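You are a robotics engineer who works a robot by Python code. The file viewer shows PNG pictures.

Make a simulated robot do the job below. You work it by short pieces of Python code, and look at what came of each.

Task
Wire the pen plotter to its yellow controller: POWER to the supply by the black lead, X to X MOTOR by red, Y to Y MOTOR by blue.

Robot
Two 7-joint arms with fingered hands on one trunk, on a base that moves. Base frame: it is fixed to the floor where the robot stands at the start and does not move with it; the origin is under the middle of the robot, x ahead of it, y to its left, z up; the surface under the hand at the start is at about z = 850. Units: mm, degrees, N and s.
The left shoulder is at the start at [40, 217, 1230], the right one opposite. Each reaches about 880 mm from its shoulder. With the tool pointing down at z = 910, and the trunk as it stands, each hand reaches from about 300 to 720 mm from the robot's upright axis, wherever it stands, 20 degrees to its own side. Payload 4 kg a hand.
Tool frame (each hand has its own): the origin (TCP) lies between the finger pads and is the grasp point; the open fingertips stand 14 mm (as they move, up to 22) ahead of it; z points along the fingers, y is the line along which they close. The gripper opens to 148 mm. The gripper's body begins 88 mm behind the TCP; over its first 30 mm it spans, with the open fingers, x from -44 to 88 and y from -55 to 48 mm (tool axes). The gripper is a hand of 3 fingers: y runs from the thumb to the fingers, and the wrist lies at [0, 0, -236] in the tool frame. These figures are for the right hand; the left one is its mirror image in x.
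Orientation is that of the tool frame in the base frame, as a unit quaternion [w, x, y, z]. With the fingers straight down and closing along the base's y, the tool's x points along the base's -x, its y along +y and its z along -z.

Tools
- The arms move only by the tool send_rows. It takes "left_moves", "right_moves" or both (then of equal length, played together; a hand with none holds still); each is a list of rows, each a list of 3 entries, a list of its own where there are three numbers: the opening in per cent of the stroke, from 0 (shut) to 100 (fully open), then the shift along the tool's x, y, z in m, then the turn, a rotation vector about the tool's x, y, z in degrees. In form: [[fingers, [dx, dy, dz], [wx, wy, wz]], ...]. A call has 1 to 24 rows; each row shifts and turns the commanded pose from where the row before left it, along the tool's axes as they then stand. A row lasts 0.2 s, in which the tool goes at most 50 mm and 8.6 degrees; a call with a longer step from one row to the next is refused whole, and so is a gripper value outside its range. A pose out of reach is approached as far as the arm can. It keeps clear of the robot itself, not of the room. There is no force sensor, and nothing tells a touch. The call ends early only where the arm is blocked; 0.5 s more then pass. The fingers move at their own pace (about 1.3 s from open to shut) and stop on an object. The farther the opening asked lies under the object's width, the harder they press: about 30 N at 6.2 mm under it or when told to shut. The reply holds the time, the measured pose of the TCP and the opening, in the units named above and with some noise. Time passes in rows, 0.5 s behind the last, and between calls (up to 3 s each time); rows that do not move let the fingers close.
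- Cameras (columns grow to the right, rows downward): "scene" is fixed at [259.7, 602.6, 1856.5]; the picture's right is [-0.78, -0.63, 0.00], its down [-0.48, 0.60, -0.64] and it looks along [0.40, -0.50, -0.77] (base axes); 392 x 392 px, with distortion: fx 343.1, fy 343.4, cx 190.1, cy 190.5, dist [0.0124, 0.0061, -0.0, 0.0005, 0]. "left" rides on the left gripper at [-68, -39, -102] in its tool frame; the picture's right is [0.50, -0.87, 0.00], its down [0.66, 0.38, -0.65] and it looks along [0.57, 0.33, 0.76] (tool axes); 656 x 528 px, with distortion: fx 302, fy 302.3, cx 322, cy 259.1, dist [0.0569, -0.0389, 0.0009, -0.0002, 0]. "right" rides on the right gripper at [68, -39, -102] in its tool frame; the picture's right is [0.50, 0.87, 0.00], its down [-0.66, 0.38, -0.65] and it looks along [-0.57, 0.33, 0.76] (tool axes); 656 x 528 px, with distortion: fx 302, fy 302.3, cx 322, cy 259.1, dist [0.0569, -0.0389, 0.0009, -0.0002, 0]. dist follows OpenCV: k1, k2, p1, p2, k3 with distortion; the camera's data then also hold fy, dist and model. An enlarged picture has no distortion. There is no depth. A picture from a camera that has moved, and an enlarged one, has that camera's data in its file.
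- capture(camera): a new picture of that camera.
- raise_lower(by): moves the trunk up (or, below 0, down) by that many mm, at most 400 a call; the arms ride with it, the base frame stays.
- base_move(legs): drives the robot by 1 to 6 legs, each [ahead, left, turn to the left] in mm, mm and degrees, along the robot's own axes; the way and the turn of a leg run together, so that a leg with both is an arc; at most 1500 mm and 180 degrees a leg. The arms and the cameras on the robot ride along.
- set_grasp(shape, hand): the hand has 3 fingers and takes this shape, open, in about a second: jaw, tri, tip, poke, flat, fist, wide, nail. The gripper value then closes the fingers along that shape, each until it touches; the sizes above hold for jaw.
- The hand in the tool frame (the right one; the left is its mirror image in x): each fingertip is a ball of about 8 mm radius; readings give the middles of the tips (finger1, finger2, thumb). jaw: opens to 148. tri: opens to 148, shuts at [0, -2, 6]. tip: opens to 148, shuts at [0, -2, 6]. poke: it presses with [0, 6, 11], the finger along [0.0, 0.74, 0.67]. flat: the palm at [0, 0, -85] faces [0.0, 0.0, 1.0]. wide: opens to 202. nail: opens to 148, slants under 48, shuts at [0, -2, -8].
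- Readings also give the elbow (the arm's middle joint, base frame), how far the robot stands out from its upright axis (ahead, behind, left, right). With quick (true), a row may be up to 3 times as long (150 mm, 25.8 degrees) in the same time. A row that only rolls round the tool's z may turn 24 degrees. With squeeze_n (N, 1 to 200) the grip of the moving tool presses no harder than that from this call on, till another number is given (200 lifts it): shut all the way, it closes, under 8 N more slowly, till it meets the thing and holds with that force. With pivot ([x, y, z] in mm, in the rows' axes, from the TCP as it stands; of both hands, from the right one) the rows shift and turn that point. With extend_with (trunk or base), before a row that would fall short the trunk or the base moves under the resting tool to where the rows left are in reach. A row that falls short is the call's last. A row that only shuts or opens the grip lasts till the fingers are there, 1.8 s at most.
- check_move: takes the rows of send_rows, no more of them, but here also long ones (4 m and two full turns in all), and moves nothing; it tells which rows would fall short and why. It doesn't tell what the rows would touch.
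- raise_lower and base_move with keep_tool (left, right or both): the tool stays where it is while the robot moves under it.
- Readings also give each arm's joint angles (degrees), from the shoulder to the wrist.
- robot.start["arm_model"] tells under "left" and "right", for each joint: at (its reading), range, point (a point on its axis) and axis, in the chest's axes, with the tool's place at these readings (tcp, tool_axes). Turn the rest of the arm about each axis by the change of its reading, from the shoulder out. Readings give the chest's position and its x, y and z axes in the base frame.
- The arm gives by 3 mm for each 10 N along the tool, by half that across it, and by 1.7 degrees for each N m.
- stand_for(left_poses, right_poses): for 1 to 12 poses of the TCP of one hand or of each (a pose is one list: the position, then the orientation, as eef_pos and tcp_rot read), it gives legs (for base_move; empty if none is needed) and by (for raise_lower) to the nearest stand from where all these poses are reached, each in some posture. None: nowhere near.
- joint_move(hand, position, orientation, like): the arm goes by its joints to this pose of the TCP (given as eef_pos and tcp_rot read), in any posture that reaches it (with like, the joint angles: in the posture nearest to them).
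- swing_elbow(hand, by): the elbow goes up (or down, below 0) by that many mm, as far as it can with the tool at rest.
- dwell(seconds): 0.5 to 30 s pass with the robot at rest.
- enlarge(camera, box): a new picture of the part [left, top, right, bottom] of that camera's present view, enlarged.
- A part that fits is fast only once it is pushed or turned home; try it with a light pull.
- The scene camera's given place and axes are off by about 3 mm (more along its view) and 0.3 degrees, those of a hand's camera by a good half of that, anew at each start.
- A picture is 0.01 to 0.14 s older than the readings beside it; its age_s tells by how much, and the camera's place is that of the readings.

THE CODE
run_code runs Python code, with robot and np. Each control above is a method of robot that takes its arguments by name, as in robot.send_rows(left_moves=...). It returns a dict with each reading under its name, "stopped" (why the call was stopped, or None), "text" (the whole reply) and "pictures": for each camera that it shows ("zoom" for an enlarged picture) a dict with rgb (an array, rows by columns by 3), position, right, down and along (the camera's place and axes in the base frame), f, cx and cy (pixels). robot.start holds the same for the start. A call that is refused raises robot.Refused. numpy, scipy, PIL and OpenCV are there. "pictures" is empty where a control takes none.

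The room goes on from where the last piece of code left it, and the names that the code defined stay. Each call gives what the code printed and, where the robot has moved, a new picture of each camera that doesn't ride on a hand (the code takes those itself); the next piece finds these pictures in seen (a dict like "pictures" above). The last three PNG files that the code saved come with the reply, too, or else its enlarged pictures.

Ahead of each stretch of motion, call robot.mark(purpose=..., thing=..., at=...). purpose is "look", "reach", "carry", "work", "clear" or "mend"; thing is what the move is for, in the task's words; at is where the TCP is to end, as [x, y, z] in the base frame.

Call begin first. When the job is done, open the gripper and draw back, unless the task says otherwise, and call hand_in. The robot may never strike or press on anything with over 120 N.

Request:
begin()

```text
The code runs in /workdir/runs/start0.
time_s: 0.0
left_eef_pos: [340.6, 178.5, 1174.4]
left_tcp_rot: [0.0, 0.0, 1.0, -0.001]
left_width: 147.9
left_shape: jaw
left_fingertips: [[-71.1, 40.9, 6.9], [70.9, 40.8, 6.1], [-0.2, -81.6, 7.3]]
left_joint angles: [107.7, 42.5, -71.6, 127.3, -109.2, 132.7, -47.9]
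left_elbow: [308.9, 442.1, 1324.5]
right_eef_pos: [435.3, -124.4, 1188.7]
right_tcp_rot: [-0.002, 0.0, 1.0, 0.001]
right_width: 147.9
right_shape: jaw
right_fingertips: [[71.0, 40.3, 5.8], [-71.3, 40.7, 6.4], [0.1, -81.5, 5.2]]
right_joint angles: [109.1, 30.9, -78.8, 104.7, -117.5, 133.4, 119.1]
right_elbow: [348.0, -377.9, 1346.4]
trunk travel left (down, up): [-400.0, 106.0]
robot x, y, heading: [-1.6, -0.7, -0.1]
stands out: [517.0, 276.0, 515.0, 445.0]
chest position: [5.4, 0.3, 1228.8]
chest axes: [[1.0, 0.0, -0.0043], [0.0, 1.0, -0.0003], [0.0043, 0.0003, 1.0]]
at 0 s; pictures: scene
```

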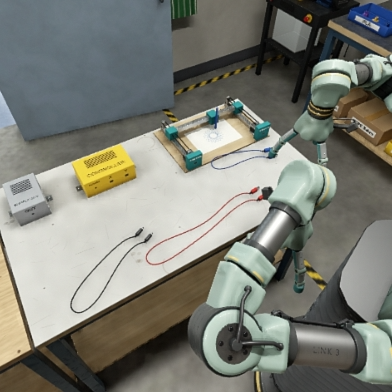

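```python
import numpy as np, cv2, json
from PIL import Image
print(robot.start.keys())
print(robot.start['text'])
print(robot.start['arm_model'])
s=robot.start['pictures']['scene']
print({k:v for k,v in s.items() if k!='rgb'})
def save(p,name):
    Image.fromarray(p['rgb']).save(name)
L0=robot.capture(camera='left'); R0=robot.capture(camera='right')
print(L0['text'])
print({k:v for k,v in L0['pictures']['left'].items() if k!='rgb'})
save(L0['pictures']['left'],'l0.png'); save(R0['pictures']['right'],'r0.png')
z=robot.enlarge(camera='scene',box=[0,60,300,360])
print({k:v for k,v in z['pictures']['zoom'].items() if k!='rgb'}, z['pictures']['zoom']['rgb'].shape)
save(z['pictures']['zoom'],'z0.png')
```

```text
dict_keys(['stopped', 'text', 'time_s', 'left_eef_pos', 'left_tcp_rot', 'left_width', 'left_shape', 'left_fingertips', 'left_joint angles', 'left_elbow', 'right_eef_pos', 'right_tcp_rot', 'right_width', 'right_shape', 'right_fingertips', 'right_joint angles', 'right_elbow', 'trunk travel left (down, up)', 'robot x, y, heading', 'stands out', 'chest position', 'chest axes', 'pictures', 'arm_model'])
time_s: 0.0
left_eef_pos: [340.6, 178.5, 1174.4]
left_tcp_rot: [0.0, 0.0, 1.0, -0.001]
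left_width: 147.9
left_shape: jaw
left_fingertips: [[-71.1, 40.9, 6.9], [70.9, 40.8, 6.1], [-0.2, -81.6, 7.3]]
left_joint angles: [107.7, 42.5, -71.6, 127.3, -109.2, 132.7, -47.9]
left_elbow: [308.9, 442.1, 1324.5]
right_eef_pos: [435.3, -124.4, 1188.7]
right_tcp_rot: [-0.002, 0.0, 1.0, 0.001]
right_width: 147.9
right_shape: jaw
right_fingertips: [[71.0, 40.3, 5.8], [-71.3, 40.7, 6.4], [0.1, -81.5, 5.2]]
right_joint angles: [109.1, 30.9, -78.8, 104.7, -117.5, 133.4, 119.1]
right_elbow: [348.0, -377.9, 1346.4]
trunk travel left (down, up): [-400.0, 106.0]
robot x, y, heading: [-1.6, -0.7, -0.1]
stands out: [517.0, 276.0, 515.0, 445.0]
chest position: [5.4, 0.3, 1228.8]
chest axes: [[1.0, 0.0, -0.0043], [0.0, 1.0, -0.0003], [0.0043, 0.0003, 1.0]]
{'left': {'at': [107.72, 42.54, -71.6, 127.26, -109.23, 132.69, -47.91], 'range': [[-66.0, 170.0], [-23.0, 147.0], [-147.0, 147.0], [2.0, 144.0], [-164.0, 164.0], [-164.0, 164.0], [-172.0, 172.0]], 'point': [[34.7, 146.0, 1.0], [34.7, 216.2, 1.0], [111.5, 290.3, 26.0], [306.1, 442.1, 99.1], [330.8, 359.7, 136.6], [327.8, 177.2, 185.4], [328.1, 177.2, 130.4]], 'axis': [[0.0, -1.0, -0.0003], [-0.3084, -0.0003, 0.9512], [-0.7009, -0.676, -0.2275], [0.4956, -0.2323, -0.8369], [0.016, 0.9659, -0.2586], [0.5766, 0.6432, 0.5038], [-0.0068, 0.0004, 1.0]], 'slides': [False, False, False, False, False, False, False], 'tcp': [329.4, 177.1, -50.3], 'tool_axes': [[-1.0, -0.0006, -0.0068], [-0.0005, 1.0, -0.0004], [0.0068, -0.0004, -1.0]]}, 'right': {'at': [109.08, 30.91, -78.77, 104.67, -117.47, 133.37, 119.15], 'range': [[-66.0, 170.0], [-23.0, 147.0], [-147.0, 147.0], [2.0, 144.0], [-164.0, 164.0], [-164.0, 164.0], [-172.0, 172.0]], 'point': [[34.7, -146.8, 0.9], [34.7, -216.9, 0.9], [123.4, -273.2, 32.0], [342.8, -379.3, 115.1], [386.6, -303.9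, 149.8], [422.9, -125.6, 200.3], [423.3, -125.5, 145.3]], 'axis': [[0.0, -1.0, -0.0003], [0.3309, 0.0003, -0.9437], [0.8096, -0.5138, 0.2837], [-0.419, -0.1673, 0.8924], [0.1926, 0.9441, 0.2674], [-0.4181, 0.7572, -0.5018], [0.0066, 0.0015, -1.0]], 'slides': [False, False, False, False, False, False, False], 'tcp': [424.5, -125.2, -35.4], 'tool_axes': [[-1.0, 0.0004, -0.0066], [0.0004, 1.0, 0.0015], [0.0066, 0.0015, -1.0]]}}
{'position': array([ 259.7,  602.6, 1856.5]), 'right': array([-0.7781, -0.6281,  0.    ]), 'down': array([-0.4814,  0.5963, -0.6424]), 'along': array([ 0.4035, -0.4999, -0.7664]), 'f': 343.1, 'cx': 190.1, 'cy': 190.5, 'fy': 343.4, 'dist': array([ 0.0124,  0.0061, -0.    ,  0.0005,  0.    ]), 'model': 'radial', 'age_s': 0.108}
taken
{'position': array([ 406.3,  138.2, 1277.2]), 'right': array([-5.00e-01, -8.66e-01, -1.00e-04]), 'down': array([-0.6539,  0.3775,  0.6558]), 'along': array([-0.5678,  0.3279, -0.7549]), 'f': 302.0, 'cx': 322.0, 'cy': 259.1, 'fy': 302.3, 'dist': array([ 0.0569, -0.0389,  0.0009, -0.0002,  0.    ]), 'model': 'radial', 'age_s': 0.042}
{'position': array([ 259.7,  602.6, 1856.5]), 'right': array([-0.7781, -0.6281,  0.    ]), 'down': array([-0.4814,  0.5963, -0.6424]), 'along': array([ 0.4035, -0.4999, -0.7664]), 'f': 449.7, 'cx': 248.2, 'cy': 170.6, 'age_s': 0.108} (392, 392, 3)
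at 0 s; pictures: l0.png, r0.png, z0.png
```

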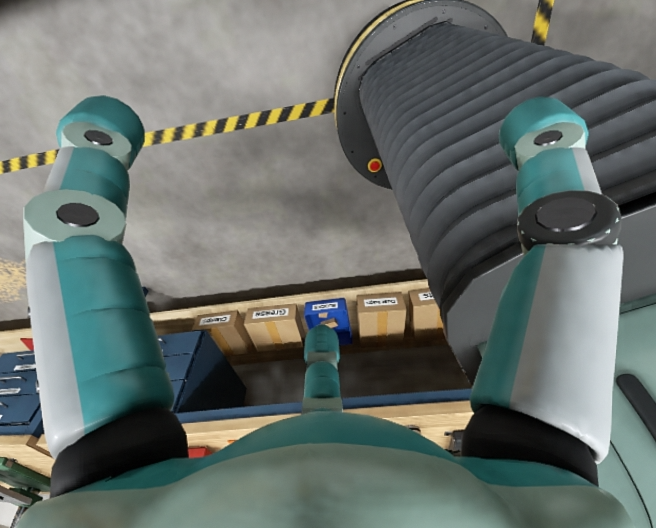

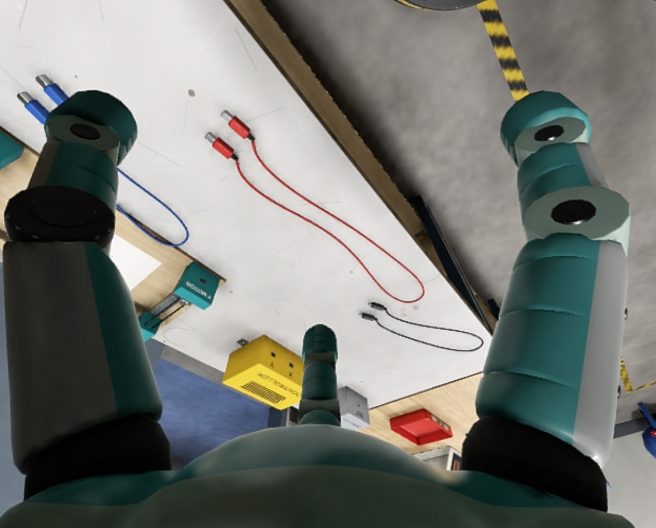

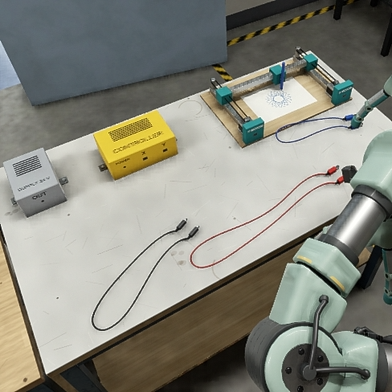

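```python
def zoom(cam,box,name=None,scale=2):
    z=robot.enlarge(camera=cam,box=[int(b) for b in box])['pictures']['zoom']
    if name:
        im=Image.fromarray(z['rgb'])
        im=im.resize((im.width*scale,im.height*scale),Image.LANCZOS); im.save(name)
    return z
zc=zoom('scene',[72,138,138,204],'zc.png')
zs=zoom('scene',[0,165,66,231],'zs.png')
zp=zoom('scene',[150,75,280,205],'zp.png')
```

```text
at 0 s; pictures: zc.png, zs.png, zp.png
```

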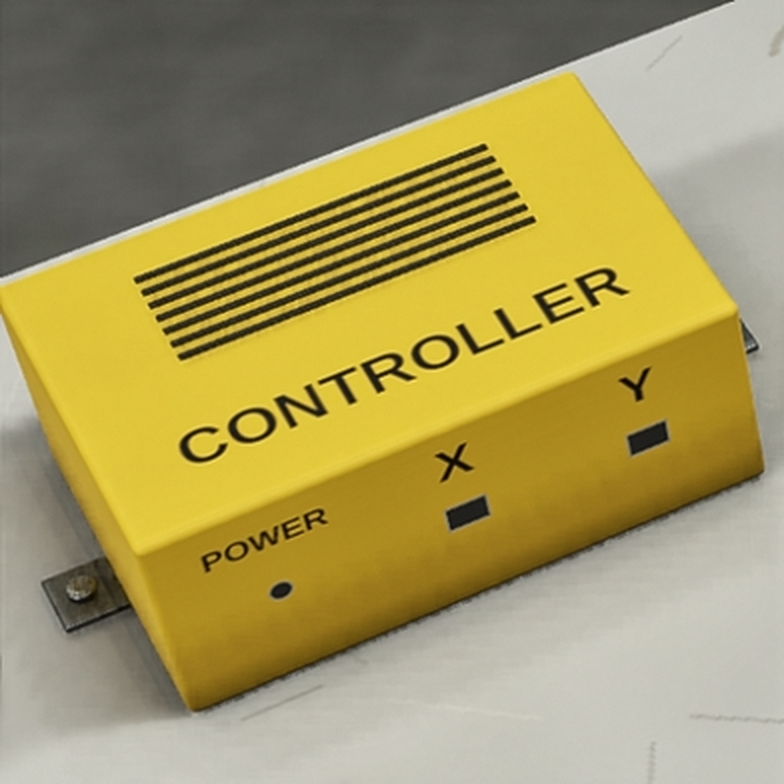

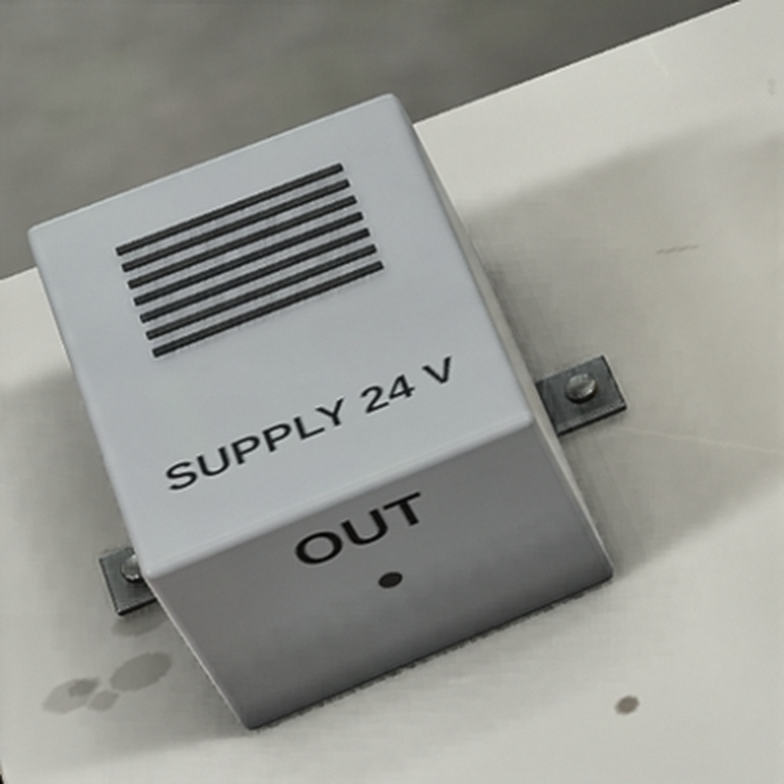

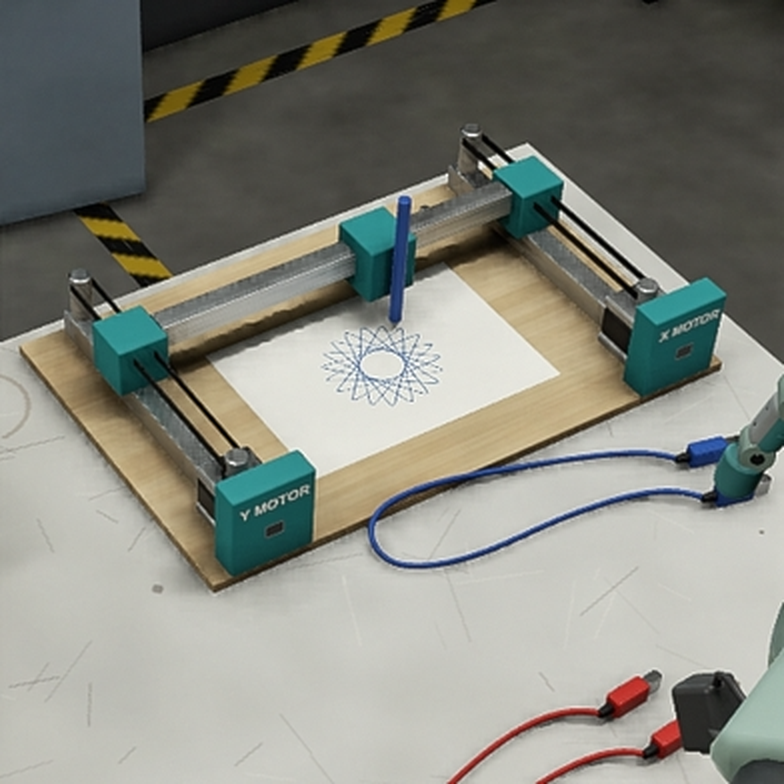

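```python
zb=zoom('scene',[115,205,181,271],'zb.png')
zr=zoom('right',[180,85,290,195],'zr.png')
zbl=zoom('right',[0,50,110,160],'zbl.png')
print(zr['rgb'].shape)
```

```text
(527, 656, 3)
at 0 s; pictures: zb.png, zr.png, zbl.png
```

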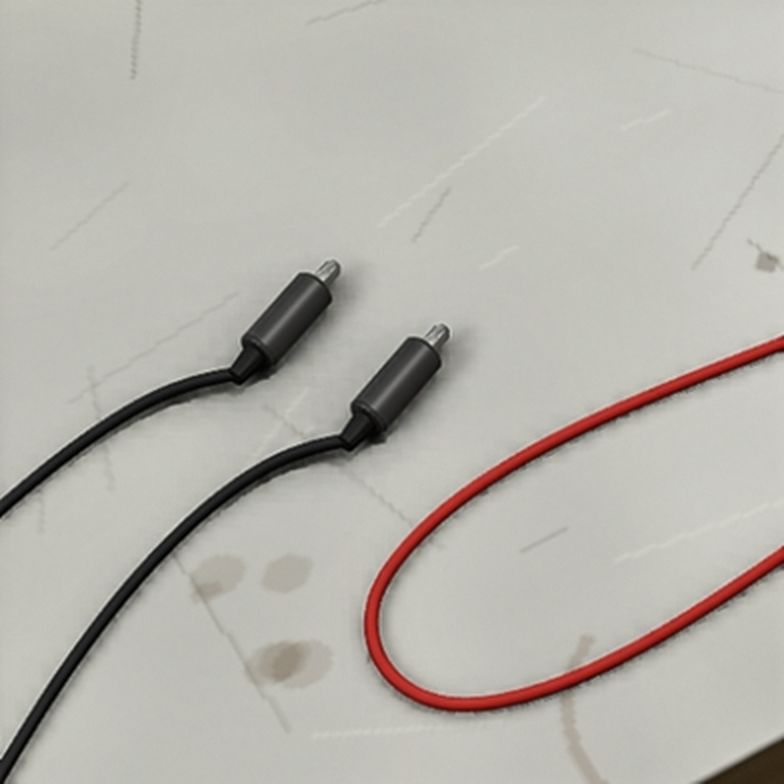

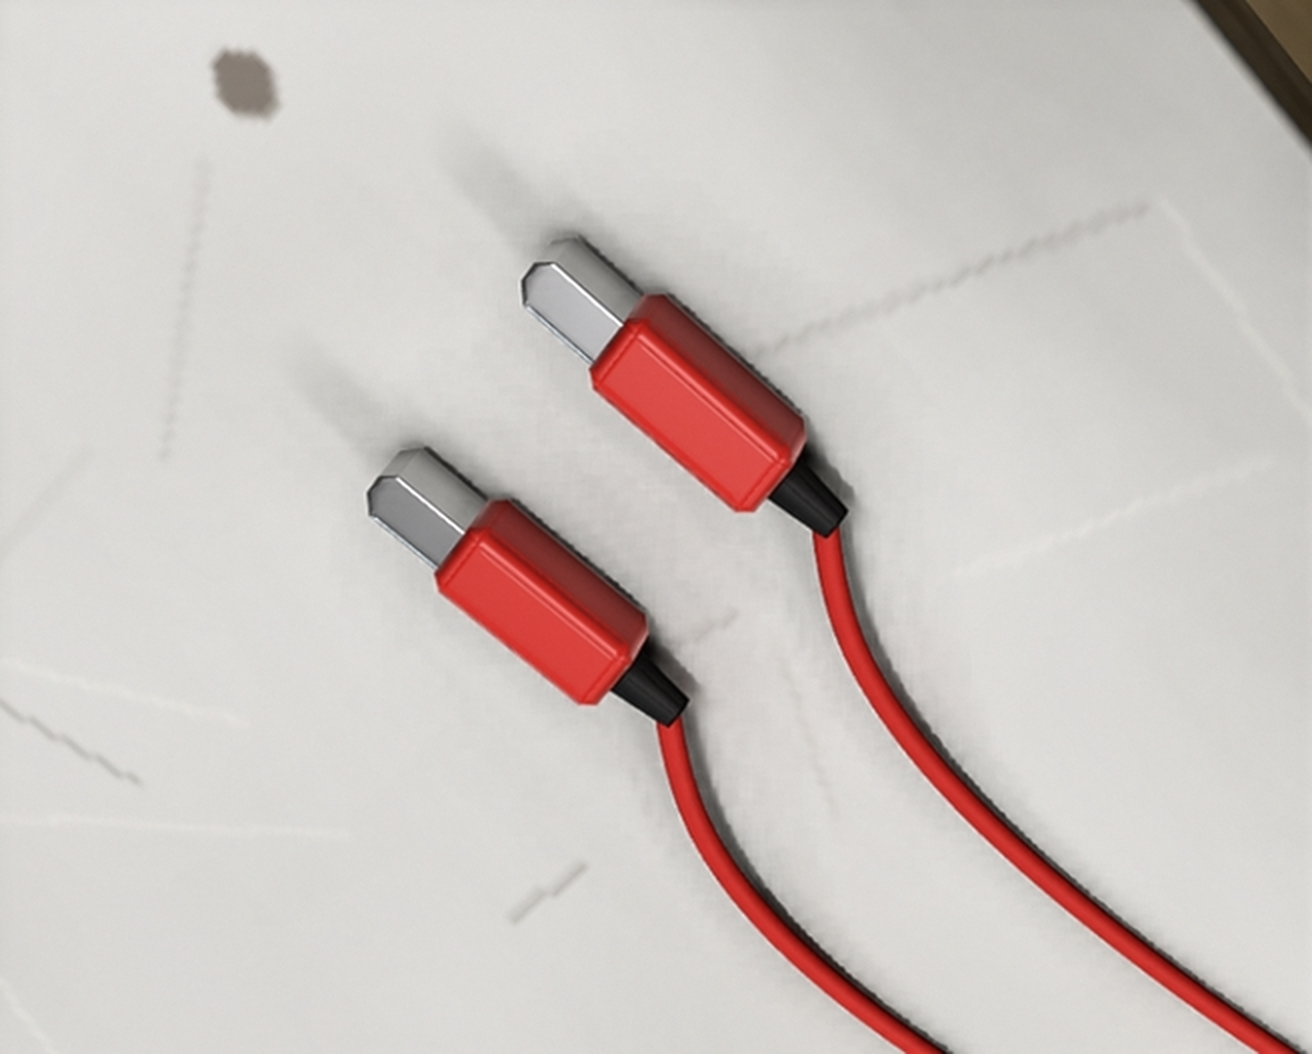

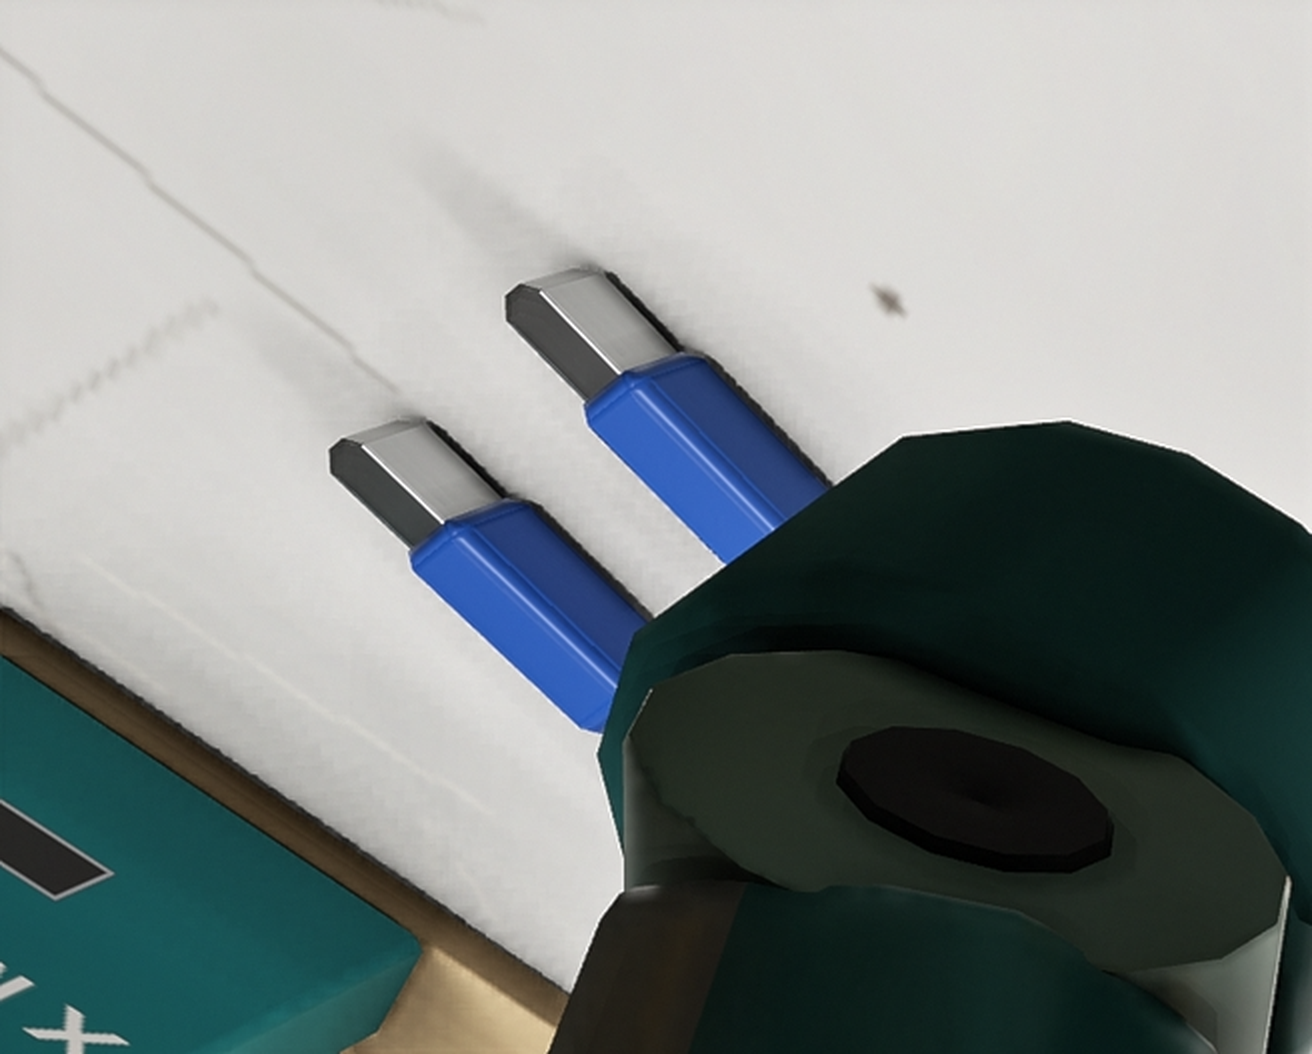

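```python
from scipy.spatial.transform import Rotation as Rot
np.set_printoptions(precision=2,suppress=True,linewidth=150)
def ray(p,u,v,s=1):
    u=(u+0.5)/s-0.5; v=(v+0.5)/s-0.5
    fx=p['f']; fy=p.get('fy',fx)
    if 'dist' in p:
        K=np.array([[fx,0,p['cx']],[0,fy,p['cy']],[0,0,1.]])
        x,y=cv2.undistortPoints(np.array([[[u,v]]],float),K,np.array(p['dist'],float))[0,0]
    else:
        x=(u-p['cx'])/fx; y=(v-p['cy'])/fy
    d=np.array(p['along'])+x*np.array(p['right'])+y*np.array(p['down'])
    return np.array(p['position'],float),d/np.linalg.norm(d)
def onz(p,u,v,z,s=1):
    o,d=ray(p,u,v,s); return o+d*(z-o[2])/d[2]
def onplane(p,u,v,p0,n,s=1):
    o,d=ray(p,u,v,s); return o+d*np.dot(p0-o,n)/np.dot(d,n)
def tri(*rays):
    A=np.zeros((3,3));b=np.zeros(3)
    for o,d in rays:
        M=np.eye(3)-np.outer(d,d);A+=M;b+=M@o
    x=np.linalg.solve(A,b)
    return x,[round(float(np.linalg.norm(np.cross(x-o,d))),2) for o,d in rays]
def proj(p,X,s=1):
    X=np.atleast_2d(X)-np.array(p['position'])
    z=X@np.array(p['along']); x=X@np.array(p['right'])/z; y=X@np.array(p['down'])/z
    if 'dist' in p:
        k1,k2,p1,p2,k3=p['dist']; r2=x*x+y*y; f=1+k1*r2+k2*r2*r2+k3*r2**3
        x,y=x*f+2*p1*x*y+p2*(r2+2*x*x), y*f+p1*(r2+2*y*y)+2*p2*x*y
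    u=x*p['f']+p['cx']; v=y*p.get('fy',p['f'])+p['cy']
    return np.c_[(u+0.5)*s-0.5,(v+0.5)*s-0.5]
print({k:v for k,v in zr.items() if k!='rgb'})
print({k:v for k,v in zc.items() if k!='rgb'})
zr2=zoom('scene',[225,165,291,231],'zr2.png')
zx=zoom('scene',[225,105,291,171],'zx.png')
zc2=zoom('right',[215,320,325,410],'zc2.png')
```

```text
{'position': array([ 368.1, -164.1, 1291.5]), 'right': array([-0.5 ,  0.87,  0.  ]), 'down': array([0.66, 0.38, 0.65]), 'along': array([ 0.56,  0.33, -0.76]), 'f': 1470.0, 'cx': 746.2, 'cy': 835.3, 'age_s': 0.05}
{'position': array([ 259.7,  602.6, 1856.5]), 'right': array([-0.78, -0.63,  0.  ]), 'down': array([-0.48,  0.6 , -0.64]), 'along': array([ 0.4 , -0.5 , -0.77]), 'f': 2038.1, 'cx': 700.9, 'cy': 311.7, 'age_s': 0.108}
at 0 s; pictures: zr2.png, zx.png, zc2.png
```

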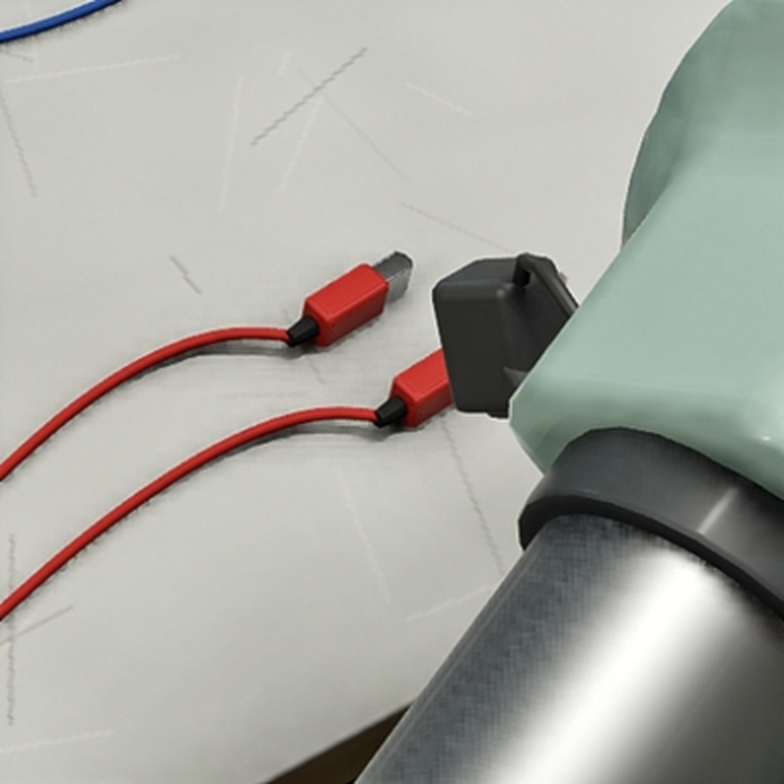

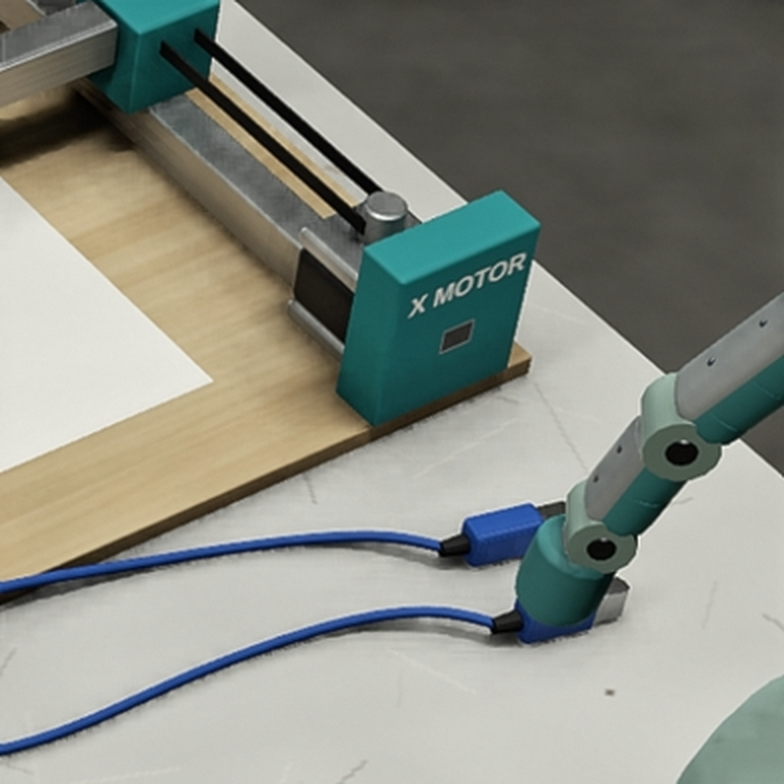

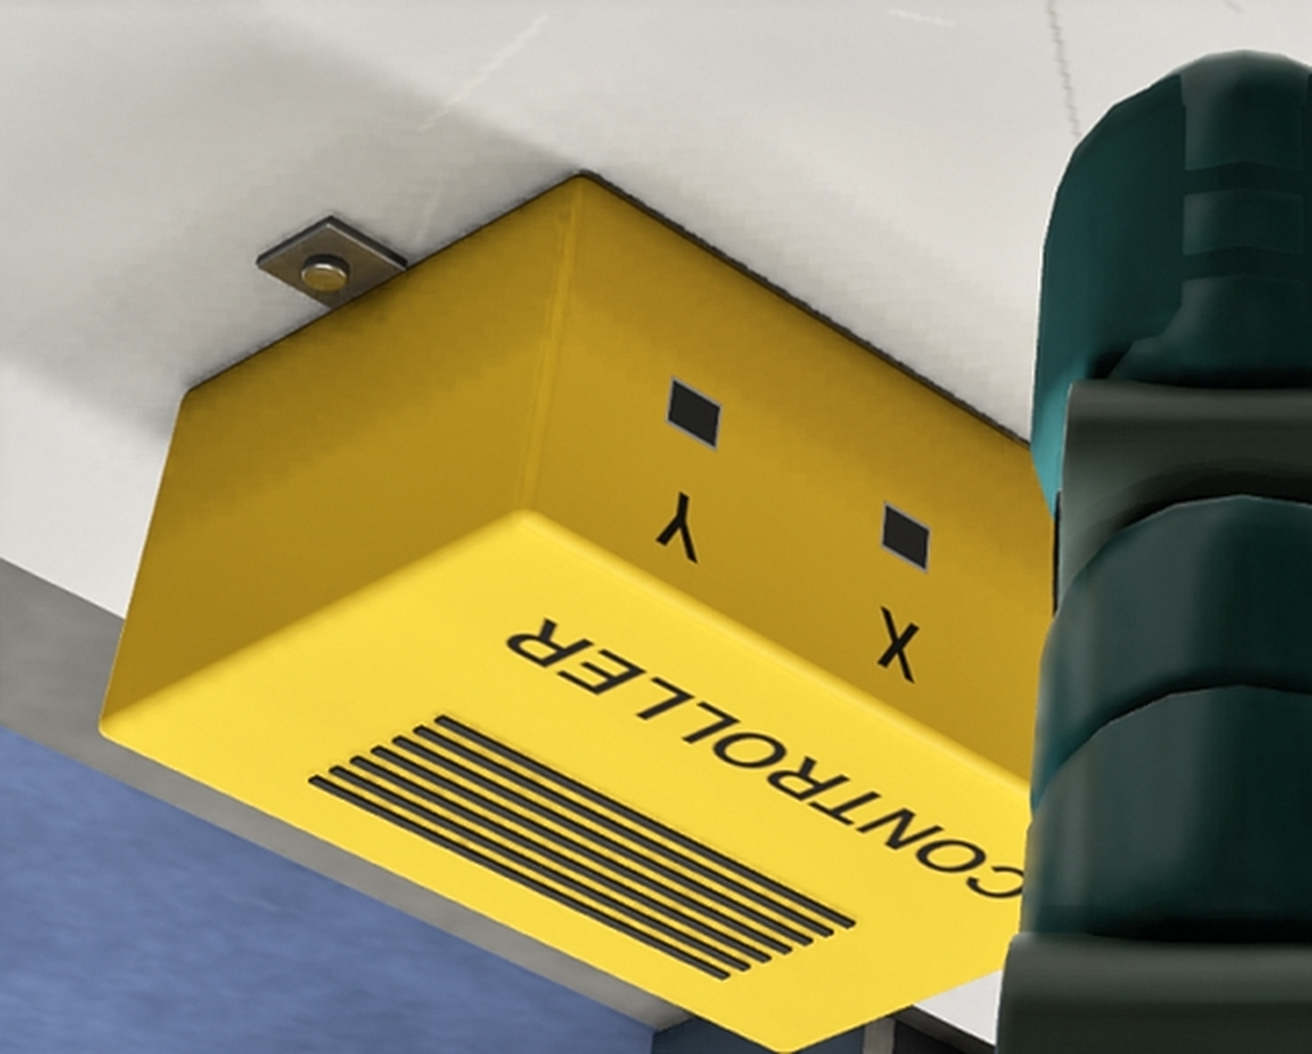

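```python
print('ctrl Y',tri(ray(zc,648,438,2),ray(zc2,693,413,2)))
print('ctrl X',tri(ray(zc,467,512,2),ray(zc2,906,538,2)))
print('ctrl bottom corner',tri(ray(zc,763,474,2),ray(zc2,583,172,2)))
print('ctrl top corner',tri(ray(zc,736,308,2),ray(zc2,524,514,2)))
print('spot',tri(ray(zx,610,692,2),ray(zbl,888,299,2)))
print('red cable root 1',tri(ray(zr2,290,336,2),ray(zr,677,712,2)))
print('red cable root 2',tri(ray(zr2,378,415,2),ray(zr,836,523,2)))
print('scratch',tri(ray(zr2,172,258,2),ray(zr,513,920,2)))
print('scratch',tri(ray(zr2,198,292,2),ray(zr,585,864,2)))
print('xm corner',tri(ray(zx,441,354,2),ray(zbl,112,874,2)),tri(ray(zx,443,333,2),ray(zbl,57,899,2)))
S=robot.start['pictures']['scene']
Z=850
for n,(u,v) in dict(tab_nl=(35,345),tab_fl=(0,190),tab_fr=(237,100),tab_edge=(230,245),tab_redge=(300,152)).items(): print(n,onz(S,u,v,Z))
for n,(p,u,v) in dict(c_bl=(zc,193,711),c_br=(zc,763,474),s_bl=(zs,250,729),s_br=(zs,612,576),board_l=(zp,213,590),board_r=(zp,721,370),
   bk1_tip=(zb,334,265),bk1_root=(zb,236,377),bk2_tip=(zb,443,328),bk2_root=(zb,346,443)).items(): print(n,onz(p,u,v,Z,2))
```

```text
ctrl Y (array([1007.86,   62.69,  880.68]), [5.05, 5.05])
ctrl X (array([1028.57,  122.03,  881.76]), [5.24, 5.24])
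ctrl bottom corner (array([997.37,  27.35, 840.04]), [5.15, 5.15])
ctrl top corner (array([996.82,  27.1 , 919.57]), [4.92, 4.92])
spot (array([ 608.51, -408.88,  824.07]), [6.9, 6.9])
red cable root 1 (array([ 599.13, -182.55,  847.57]), [7.28, 7.28])
red cable root 2 (array([ 558.89, -171.47,  849.87]), [7.7, 7.7])
scratch (array([ 652.1 , -194.84,  836.32]), [6.51, 6.51])
scratch (array([ 636.64, -187.55,  836.78]), [6.99, 6.99])
xm corner (array([ 738.79, -494.8 ,  853.82]), [3.84, 3.84]) (array([ 740.48, -496.27,  862.18]), [3.71, 3.71])
tab_nl [773.6  649.79 850.  ]
tab_fl [1356.06  400.14  850.  ]
tab_fr [ 974.18 -648.66  850.  ]
tab_edge [534.11  48.16 850.  ]
tab_redge [ 562.06 -509.56  850.  ]
c_bl [1064.84  214.49  850.  ]
c_br [995.82  28.98 850.  ]
s_bl [1148.46  446.67  850.  ]
s_br [1111.57  345.07  850.  ]
board_l [ 862.57 -113.16  850.  ]
board_r [ 712.97 -515.65  850.  ]
bk1_tip [812.32 180.83 850.  ]
bk1_root [807.35 226.71 850.  ]
bk2_tip [772.18 176.76 850.  ]
bk2_root [767.18 222.74 850.  ]
at 0 s; pictures: none, as the robot has not moved
```

```python
th=np.radians(-20.4); A=np.array([np.cos(th),np.sin(th),0]); B=np.array([-np.sin(th),np.cos(th),0]); UP=np.array([0,0,1.])
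def T(p): p=np.array(p); return np.array([p@A,p@B,p[2]])
def W(a,b,z): return a*A+b*B+z*UP
p0=np.array([1007.86,62.69,880.68])
print('socket Y (right cam)')
for u,v in [(673,376),(721,406),(717,450),(667,420)]: print(T(onplane(zc2,u,v,p0,A,2)))
print('socket X (right cam)')
for u,v in [(885,501),(931,530),(928,574),(882,545)]: print(T(onplane(zc2,u,v,p0,A,2)))
print('socket Y scene')
for u,v in [(626,437),(665,420),(669,441),(631,458)]: print(T(onplane(zc,u,v,p0,A,2)))
print('power',T(onplane(zc,281,590,p0,A,2)),T(onplane(zc,467,512,p0,A,2)),T(onplane(zc,648,438,p0,A,2)))
z1=zoom('right',[195,100,265,170],'z1.png')
z2=zoom('right',[350,285,400,335],'z2.png')
z3=zoom('right',[165,250,235,320],'z3.png')
```

```text
socket Y (right cam)
[922.8  407.21 868.86]
[922.8  421.33 869.17]
[922.8  421.77 879.33]
[922.8  407.26 879.18]
socket X (right cam)
[922.8  471.36 868.58]
[922.8  486.06 868.94]
[922.8  486.16 879.4 ]
[922.8  471.61 878.94]
socket Y scene
[922.8  417.15 892.38]
[922.8  403.46 892.86]
[922.8  403.55 882.92]
[922.8  416.99 882.29]
power [922.8  534.84 887.16] [922.8  472.54 888.01] [922.8  410.15 888.02]
at 0 s; pictures: z1.png, z2.png, z3.png
```

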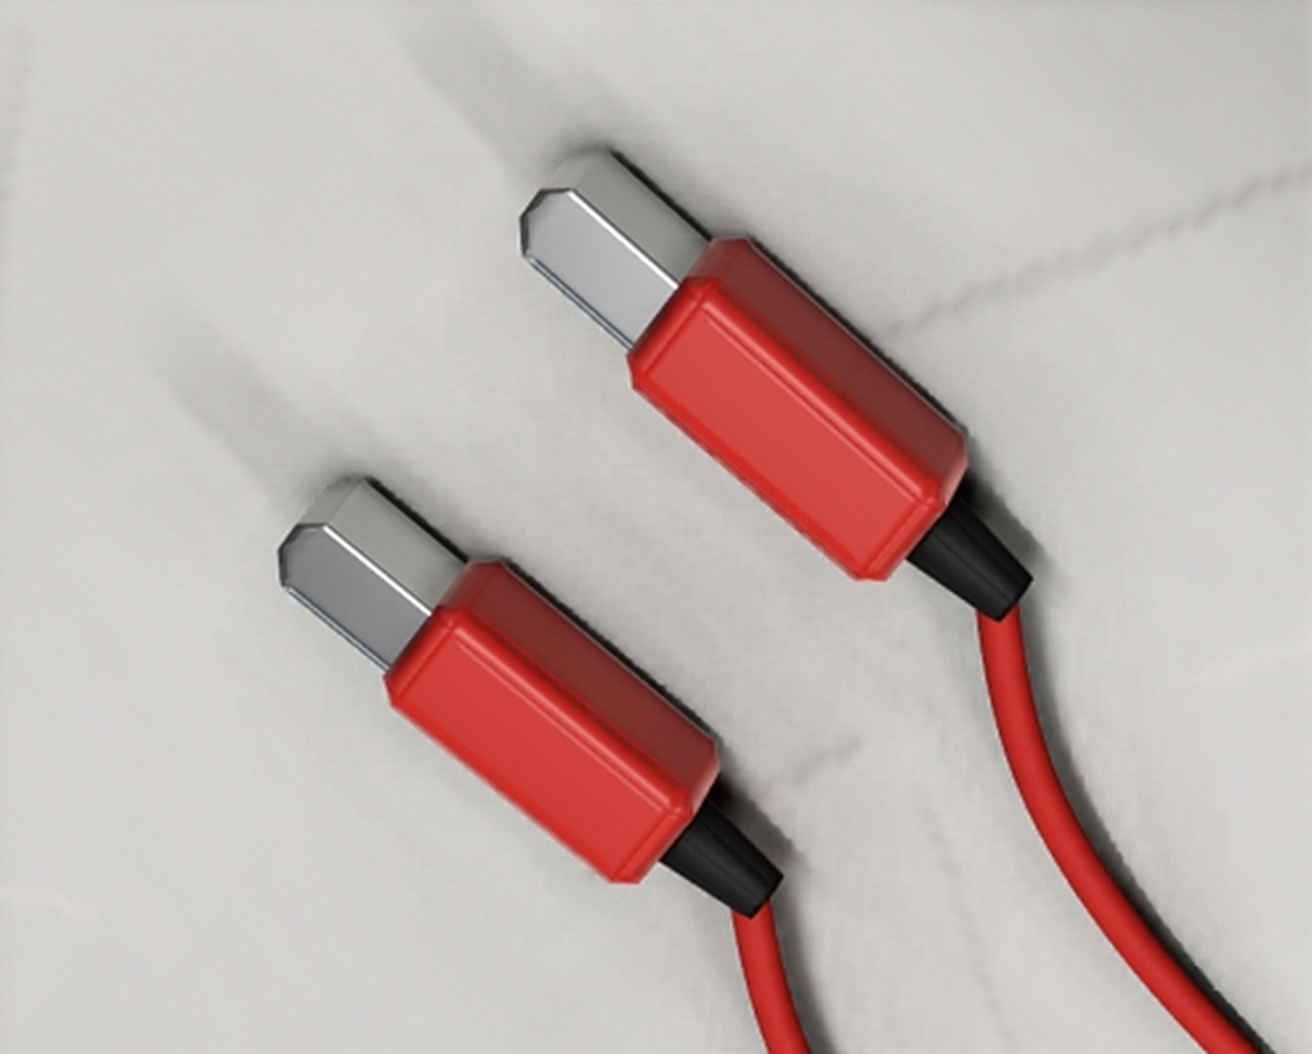

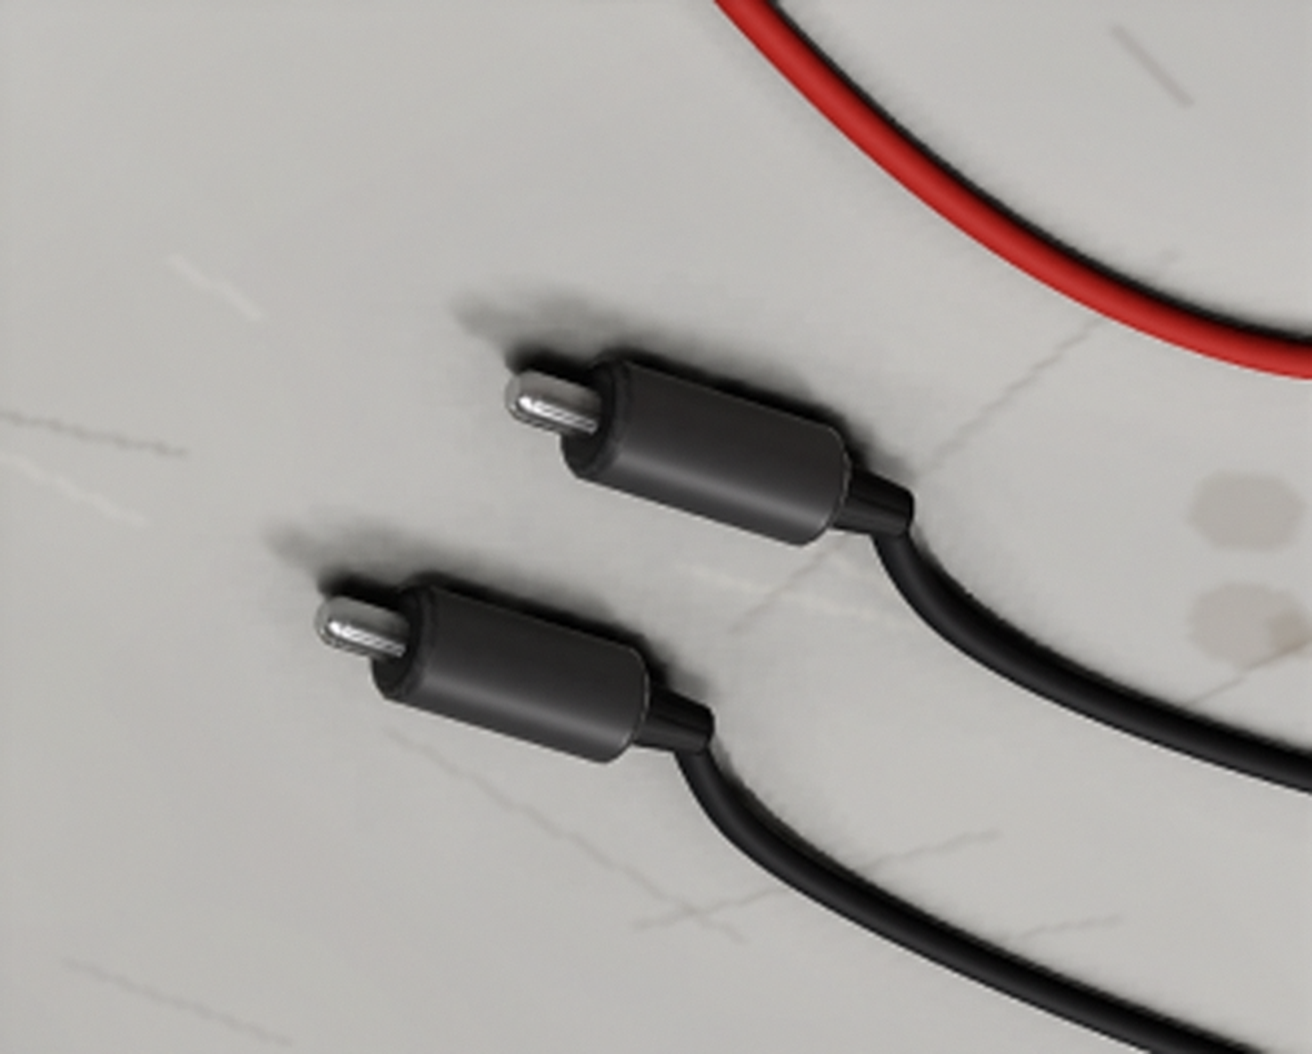

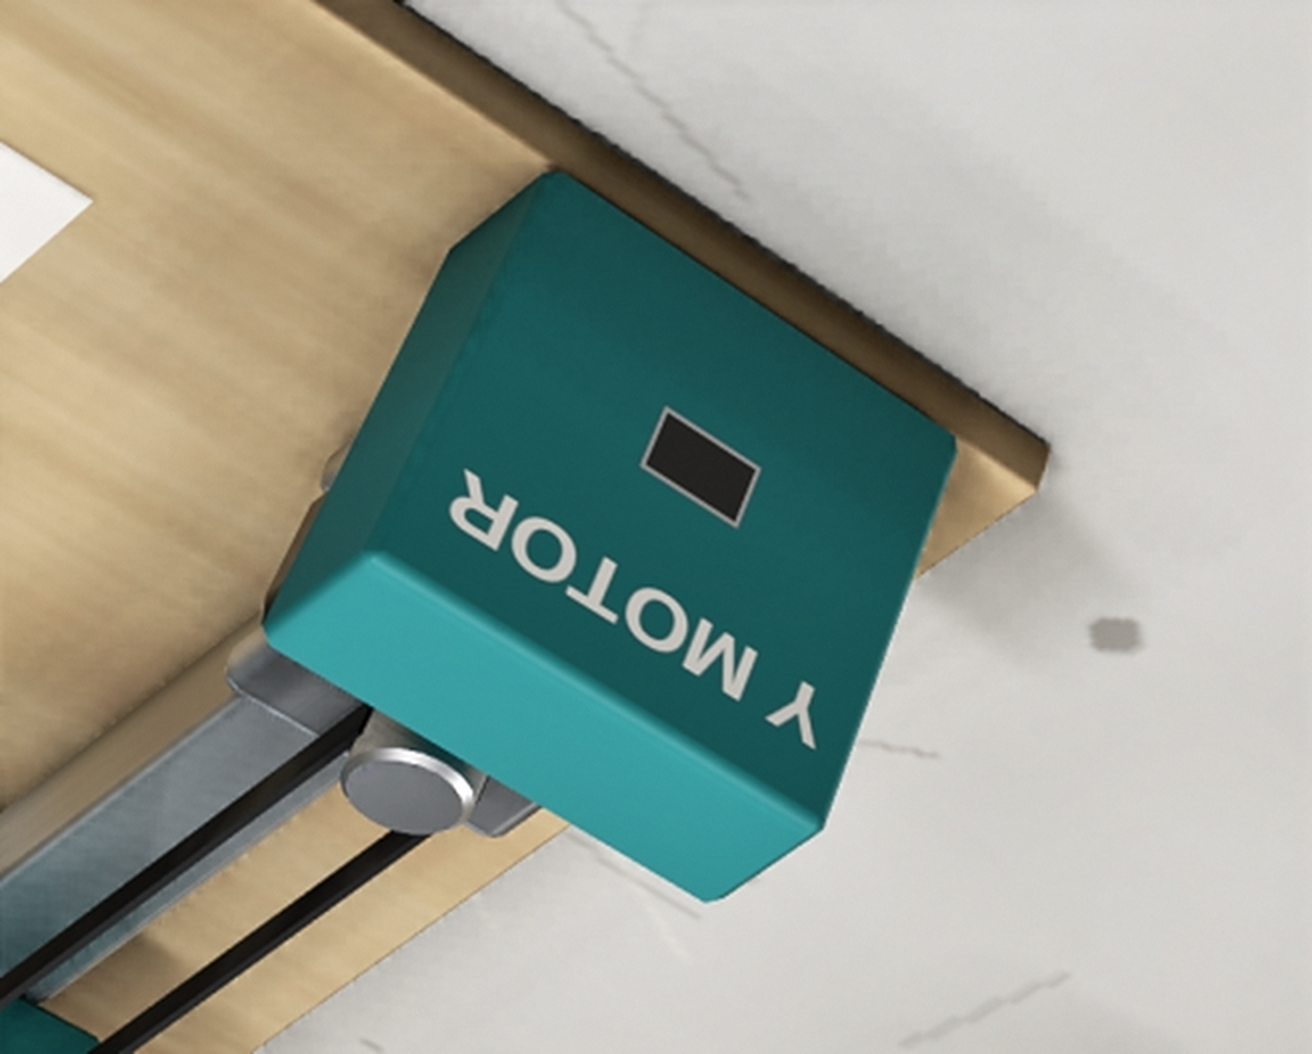

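```python
zt=850
def pl(p,u,v,z): return T(onz(p,u,v,z,2))
for n,(u,v) in dict(mt_l_tip=(525,257),mt_r_tip=(570,190),mt_l_base=(630,345),mt_r_base=(677,286),tipl=(520,215),tipr=(540,190)).items(): print(n,pl(z1,u,v,zt))
# side: plane through top right edge
e0=onz(z1,570,190,zt,2); e1=onz(z1,677,286,zt,2); d=(e0-e1)/np.linalg.norm(e0-e1); n=np.cross(d,UP); print('dir',T(d))
for u,v in [(612,150),(710,238)]: print('side bottom',T(onplane(z1,u,v,e0,n,2)))
zt=853
for n_,(u,v) in dict(b1=(632,382),b2=(703,290),b3=(935,492),b4=(865,578)).items(): print(n_,pl(z1,u,v,zt))
e0=onz(z1,703,290,zt,2)
for u,v in [(748,238),(965,435)]: print('body side bottom',T(onplane(z1,u,v,e0,n,2)))
print('boot end',pl(z1,1016,600,845))
# blue
zt=850
for n_,(u,v) in dict(l_tip=(508,320),r_tip=(540,290),l_base=(585,402),r_base=(620,373)).items(): print('blue',n_,pl(zbl,u,v,zt))
e0=onz(zbl,540,290,zt,2); e1=onz(zbl,620,373,zt,2); d=(e0-e1)/np.linalg.norm(e0-e1); n=np.cross(d,UP); print('dir',T(d))
for u,v in [(606,273),(682,352)]: print('side bottom',T(onplane(zbl,u,v,e0,n,2)))
for n_,(u,v) in dict(tip=(507,392),front=(597,416),back=(825,485),boot=(900,515),s1=(740,390),s2=(700,515)).items(): print('black',n_,pl(z2,u,v,843))
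```

```text
mt_l_tip [586.55 -16.49 850.  ]
mt_r_tip [578.93 -17.49 850.  ]
mt_l_base [585.27  -5.6  850.  ]
mt_r_base [577.96  -6.15 850.  ]
tipl [584.04 -19.02 850.  ]
tipr [580.99 -19.2  850.  ]
dir [ 0.08 -1.    0.  ]
side bottom [578.88 -16.96 835.88]
side bottom [577.98  -6.29 835.72]
b1 [586.43  -3.55 853.  ]
b2 [575.24  -4.57 853.  ]
b3 [572.62  20.59 853.  ]
b4 [583.59  21.64 853.  ]
body side bottom [575.2   -4.05 835.9 ]
body side bottom [573.1   20.68 835.78]
boot end [577.4   33.09 845.  ]
blue l_tip [ 731.22 -194.84  850.  ]
blue r_tip [ 723.78 -193.4   850.  ]
blue l_base [ 734.12 -184.01  850.  ]
blue r_base [ 726.35 -182.29  850.  ]
dir [-0.23 -0.97  0.  ]
side bottom [ 723.82 -193.22  836.87]
side bottom [ 726.33 -182.38  836.67]
black tip [652.48 437.98 843.  ]
black front [647.31 447.3  843.  ]
black back [634.74 472.36 843.  ]
black boot [631.19 481.77 843.  ]
black s1 [633.38 453.49 843.  ]
black s2 [647.75 467.96 843.  ]
at 0 s; pictures: none, as the robot has not moved
```

```python
R0p=R0['pictures']['right']
for u,v in [(222,0),(340,148),(493,335)]: print('edge R',T(onz(R0p,u,v,834)))
for u,v in [(35,345),(130,297),(230,245)]: print('edge S',T(onz(S,u,v,846)))
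print('Ymotor',[ (T(x),r) for x,r in [tri(ray(zp,275,529,2),ray(z3,701,467,2))]])
print('spot',[ (T(x),r) for x,r in [tri(ray(zp,157,588,2),ray(z3,1116,635,2))]])
print('black tips',[ (T(x),r) for x,r in [tri(ray(zb,443,328,2),ray(z2,507,392,2)),tri(ray(zb,334,265,2),ray(z2,317,617,2))]])
for n_,(p,u,v) in dict(c_bl=(zc,193,711),c_br=(zc,763,474),s_bl=(zs,250,729),s_br=(zs,612,576),board_l=(zp,213,590),board_r=(zx,529,371)).items(): print(n_,T(onz(p,u,v,847,2)))
print('supply',T(onplane(zs,390,580,onz(zs,612,576,847,2),A,2)))
print('xmotor',T(onplane(zx,457,336,onz(zx,375,427,855,2),A,2)))
zh=zoom('scene',[260,50,392,182],'zh.png')
zt_=zoom('scene',[40,200,330,392],'zt.png')
```

```text
edge R [492.   -93.81 834.  ]
edge R [490.51 124.92 834.  ]
edge R [483.5  743.53 834.  ]
edge S [500.43 879.58 846.  ]
edge S [491.49 596.37 846.  ]
edge S [485.61 229.63 846.  ]
Ymotor [(array([845.83, 146.84, 877.29]), [5.19, 5.19])]
spot [(array([871.17, 222.82, 837.5 ]), [5.94, 5.94])]
black tips [(array([655.76, 435.05, 849.16]), [5.87, 5.87]), (array([692.45, 452.92, 848.68]), [5.65, 5.65])]
c_bl [925.94 571.97 847.  ]
c_br [925.91 373.44 847.  ]
s_bl [923.38 819.47 847.  ]
s_br [924.22 711.05 847.  ]
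board_l [850.34 193.23 847.  ]
board_r [ 851.06 -237.85  847.  ]
supply [924.22 765.62 883.13]
xmotor [ 849.15 -194.74  884.16]
at 0 s; pictures: zh.png, zt.png
```

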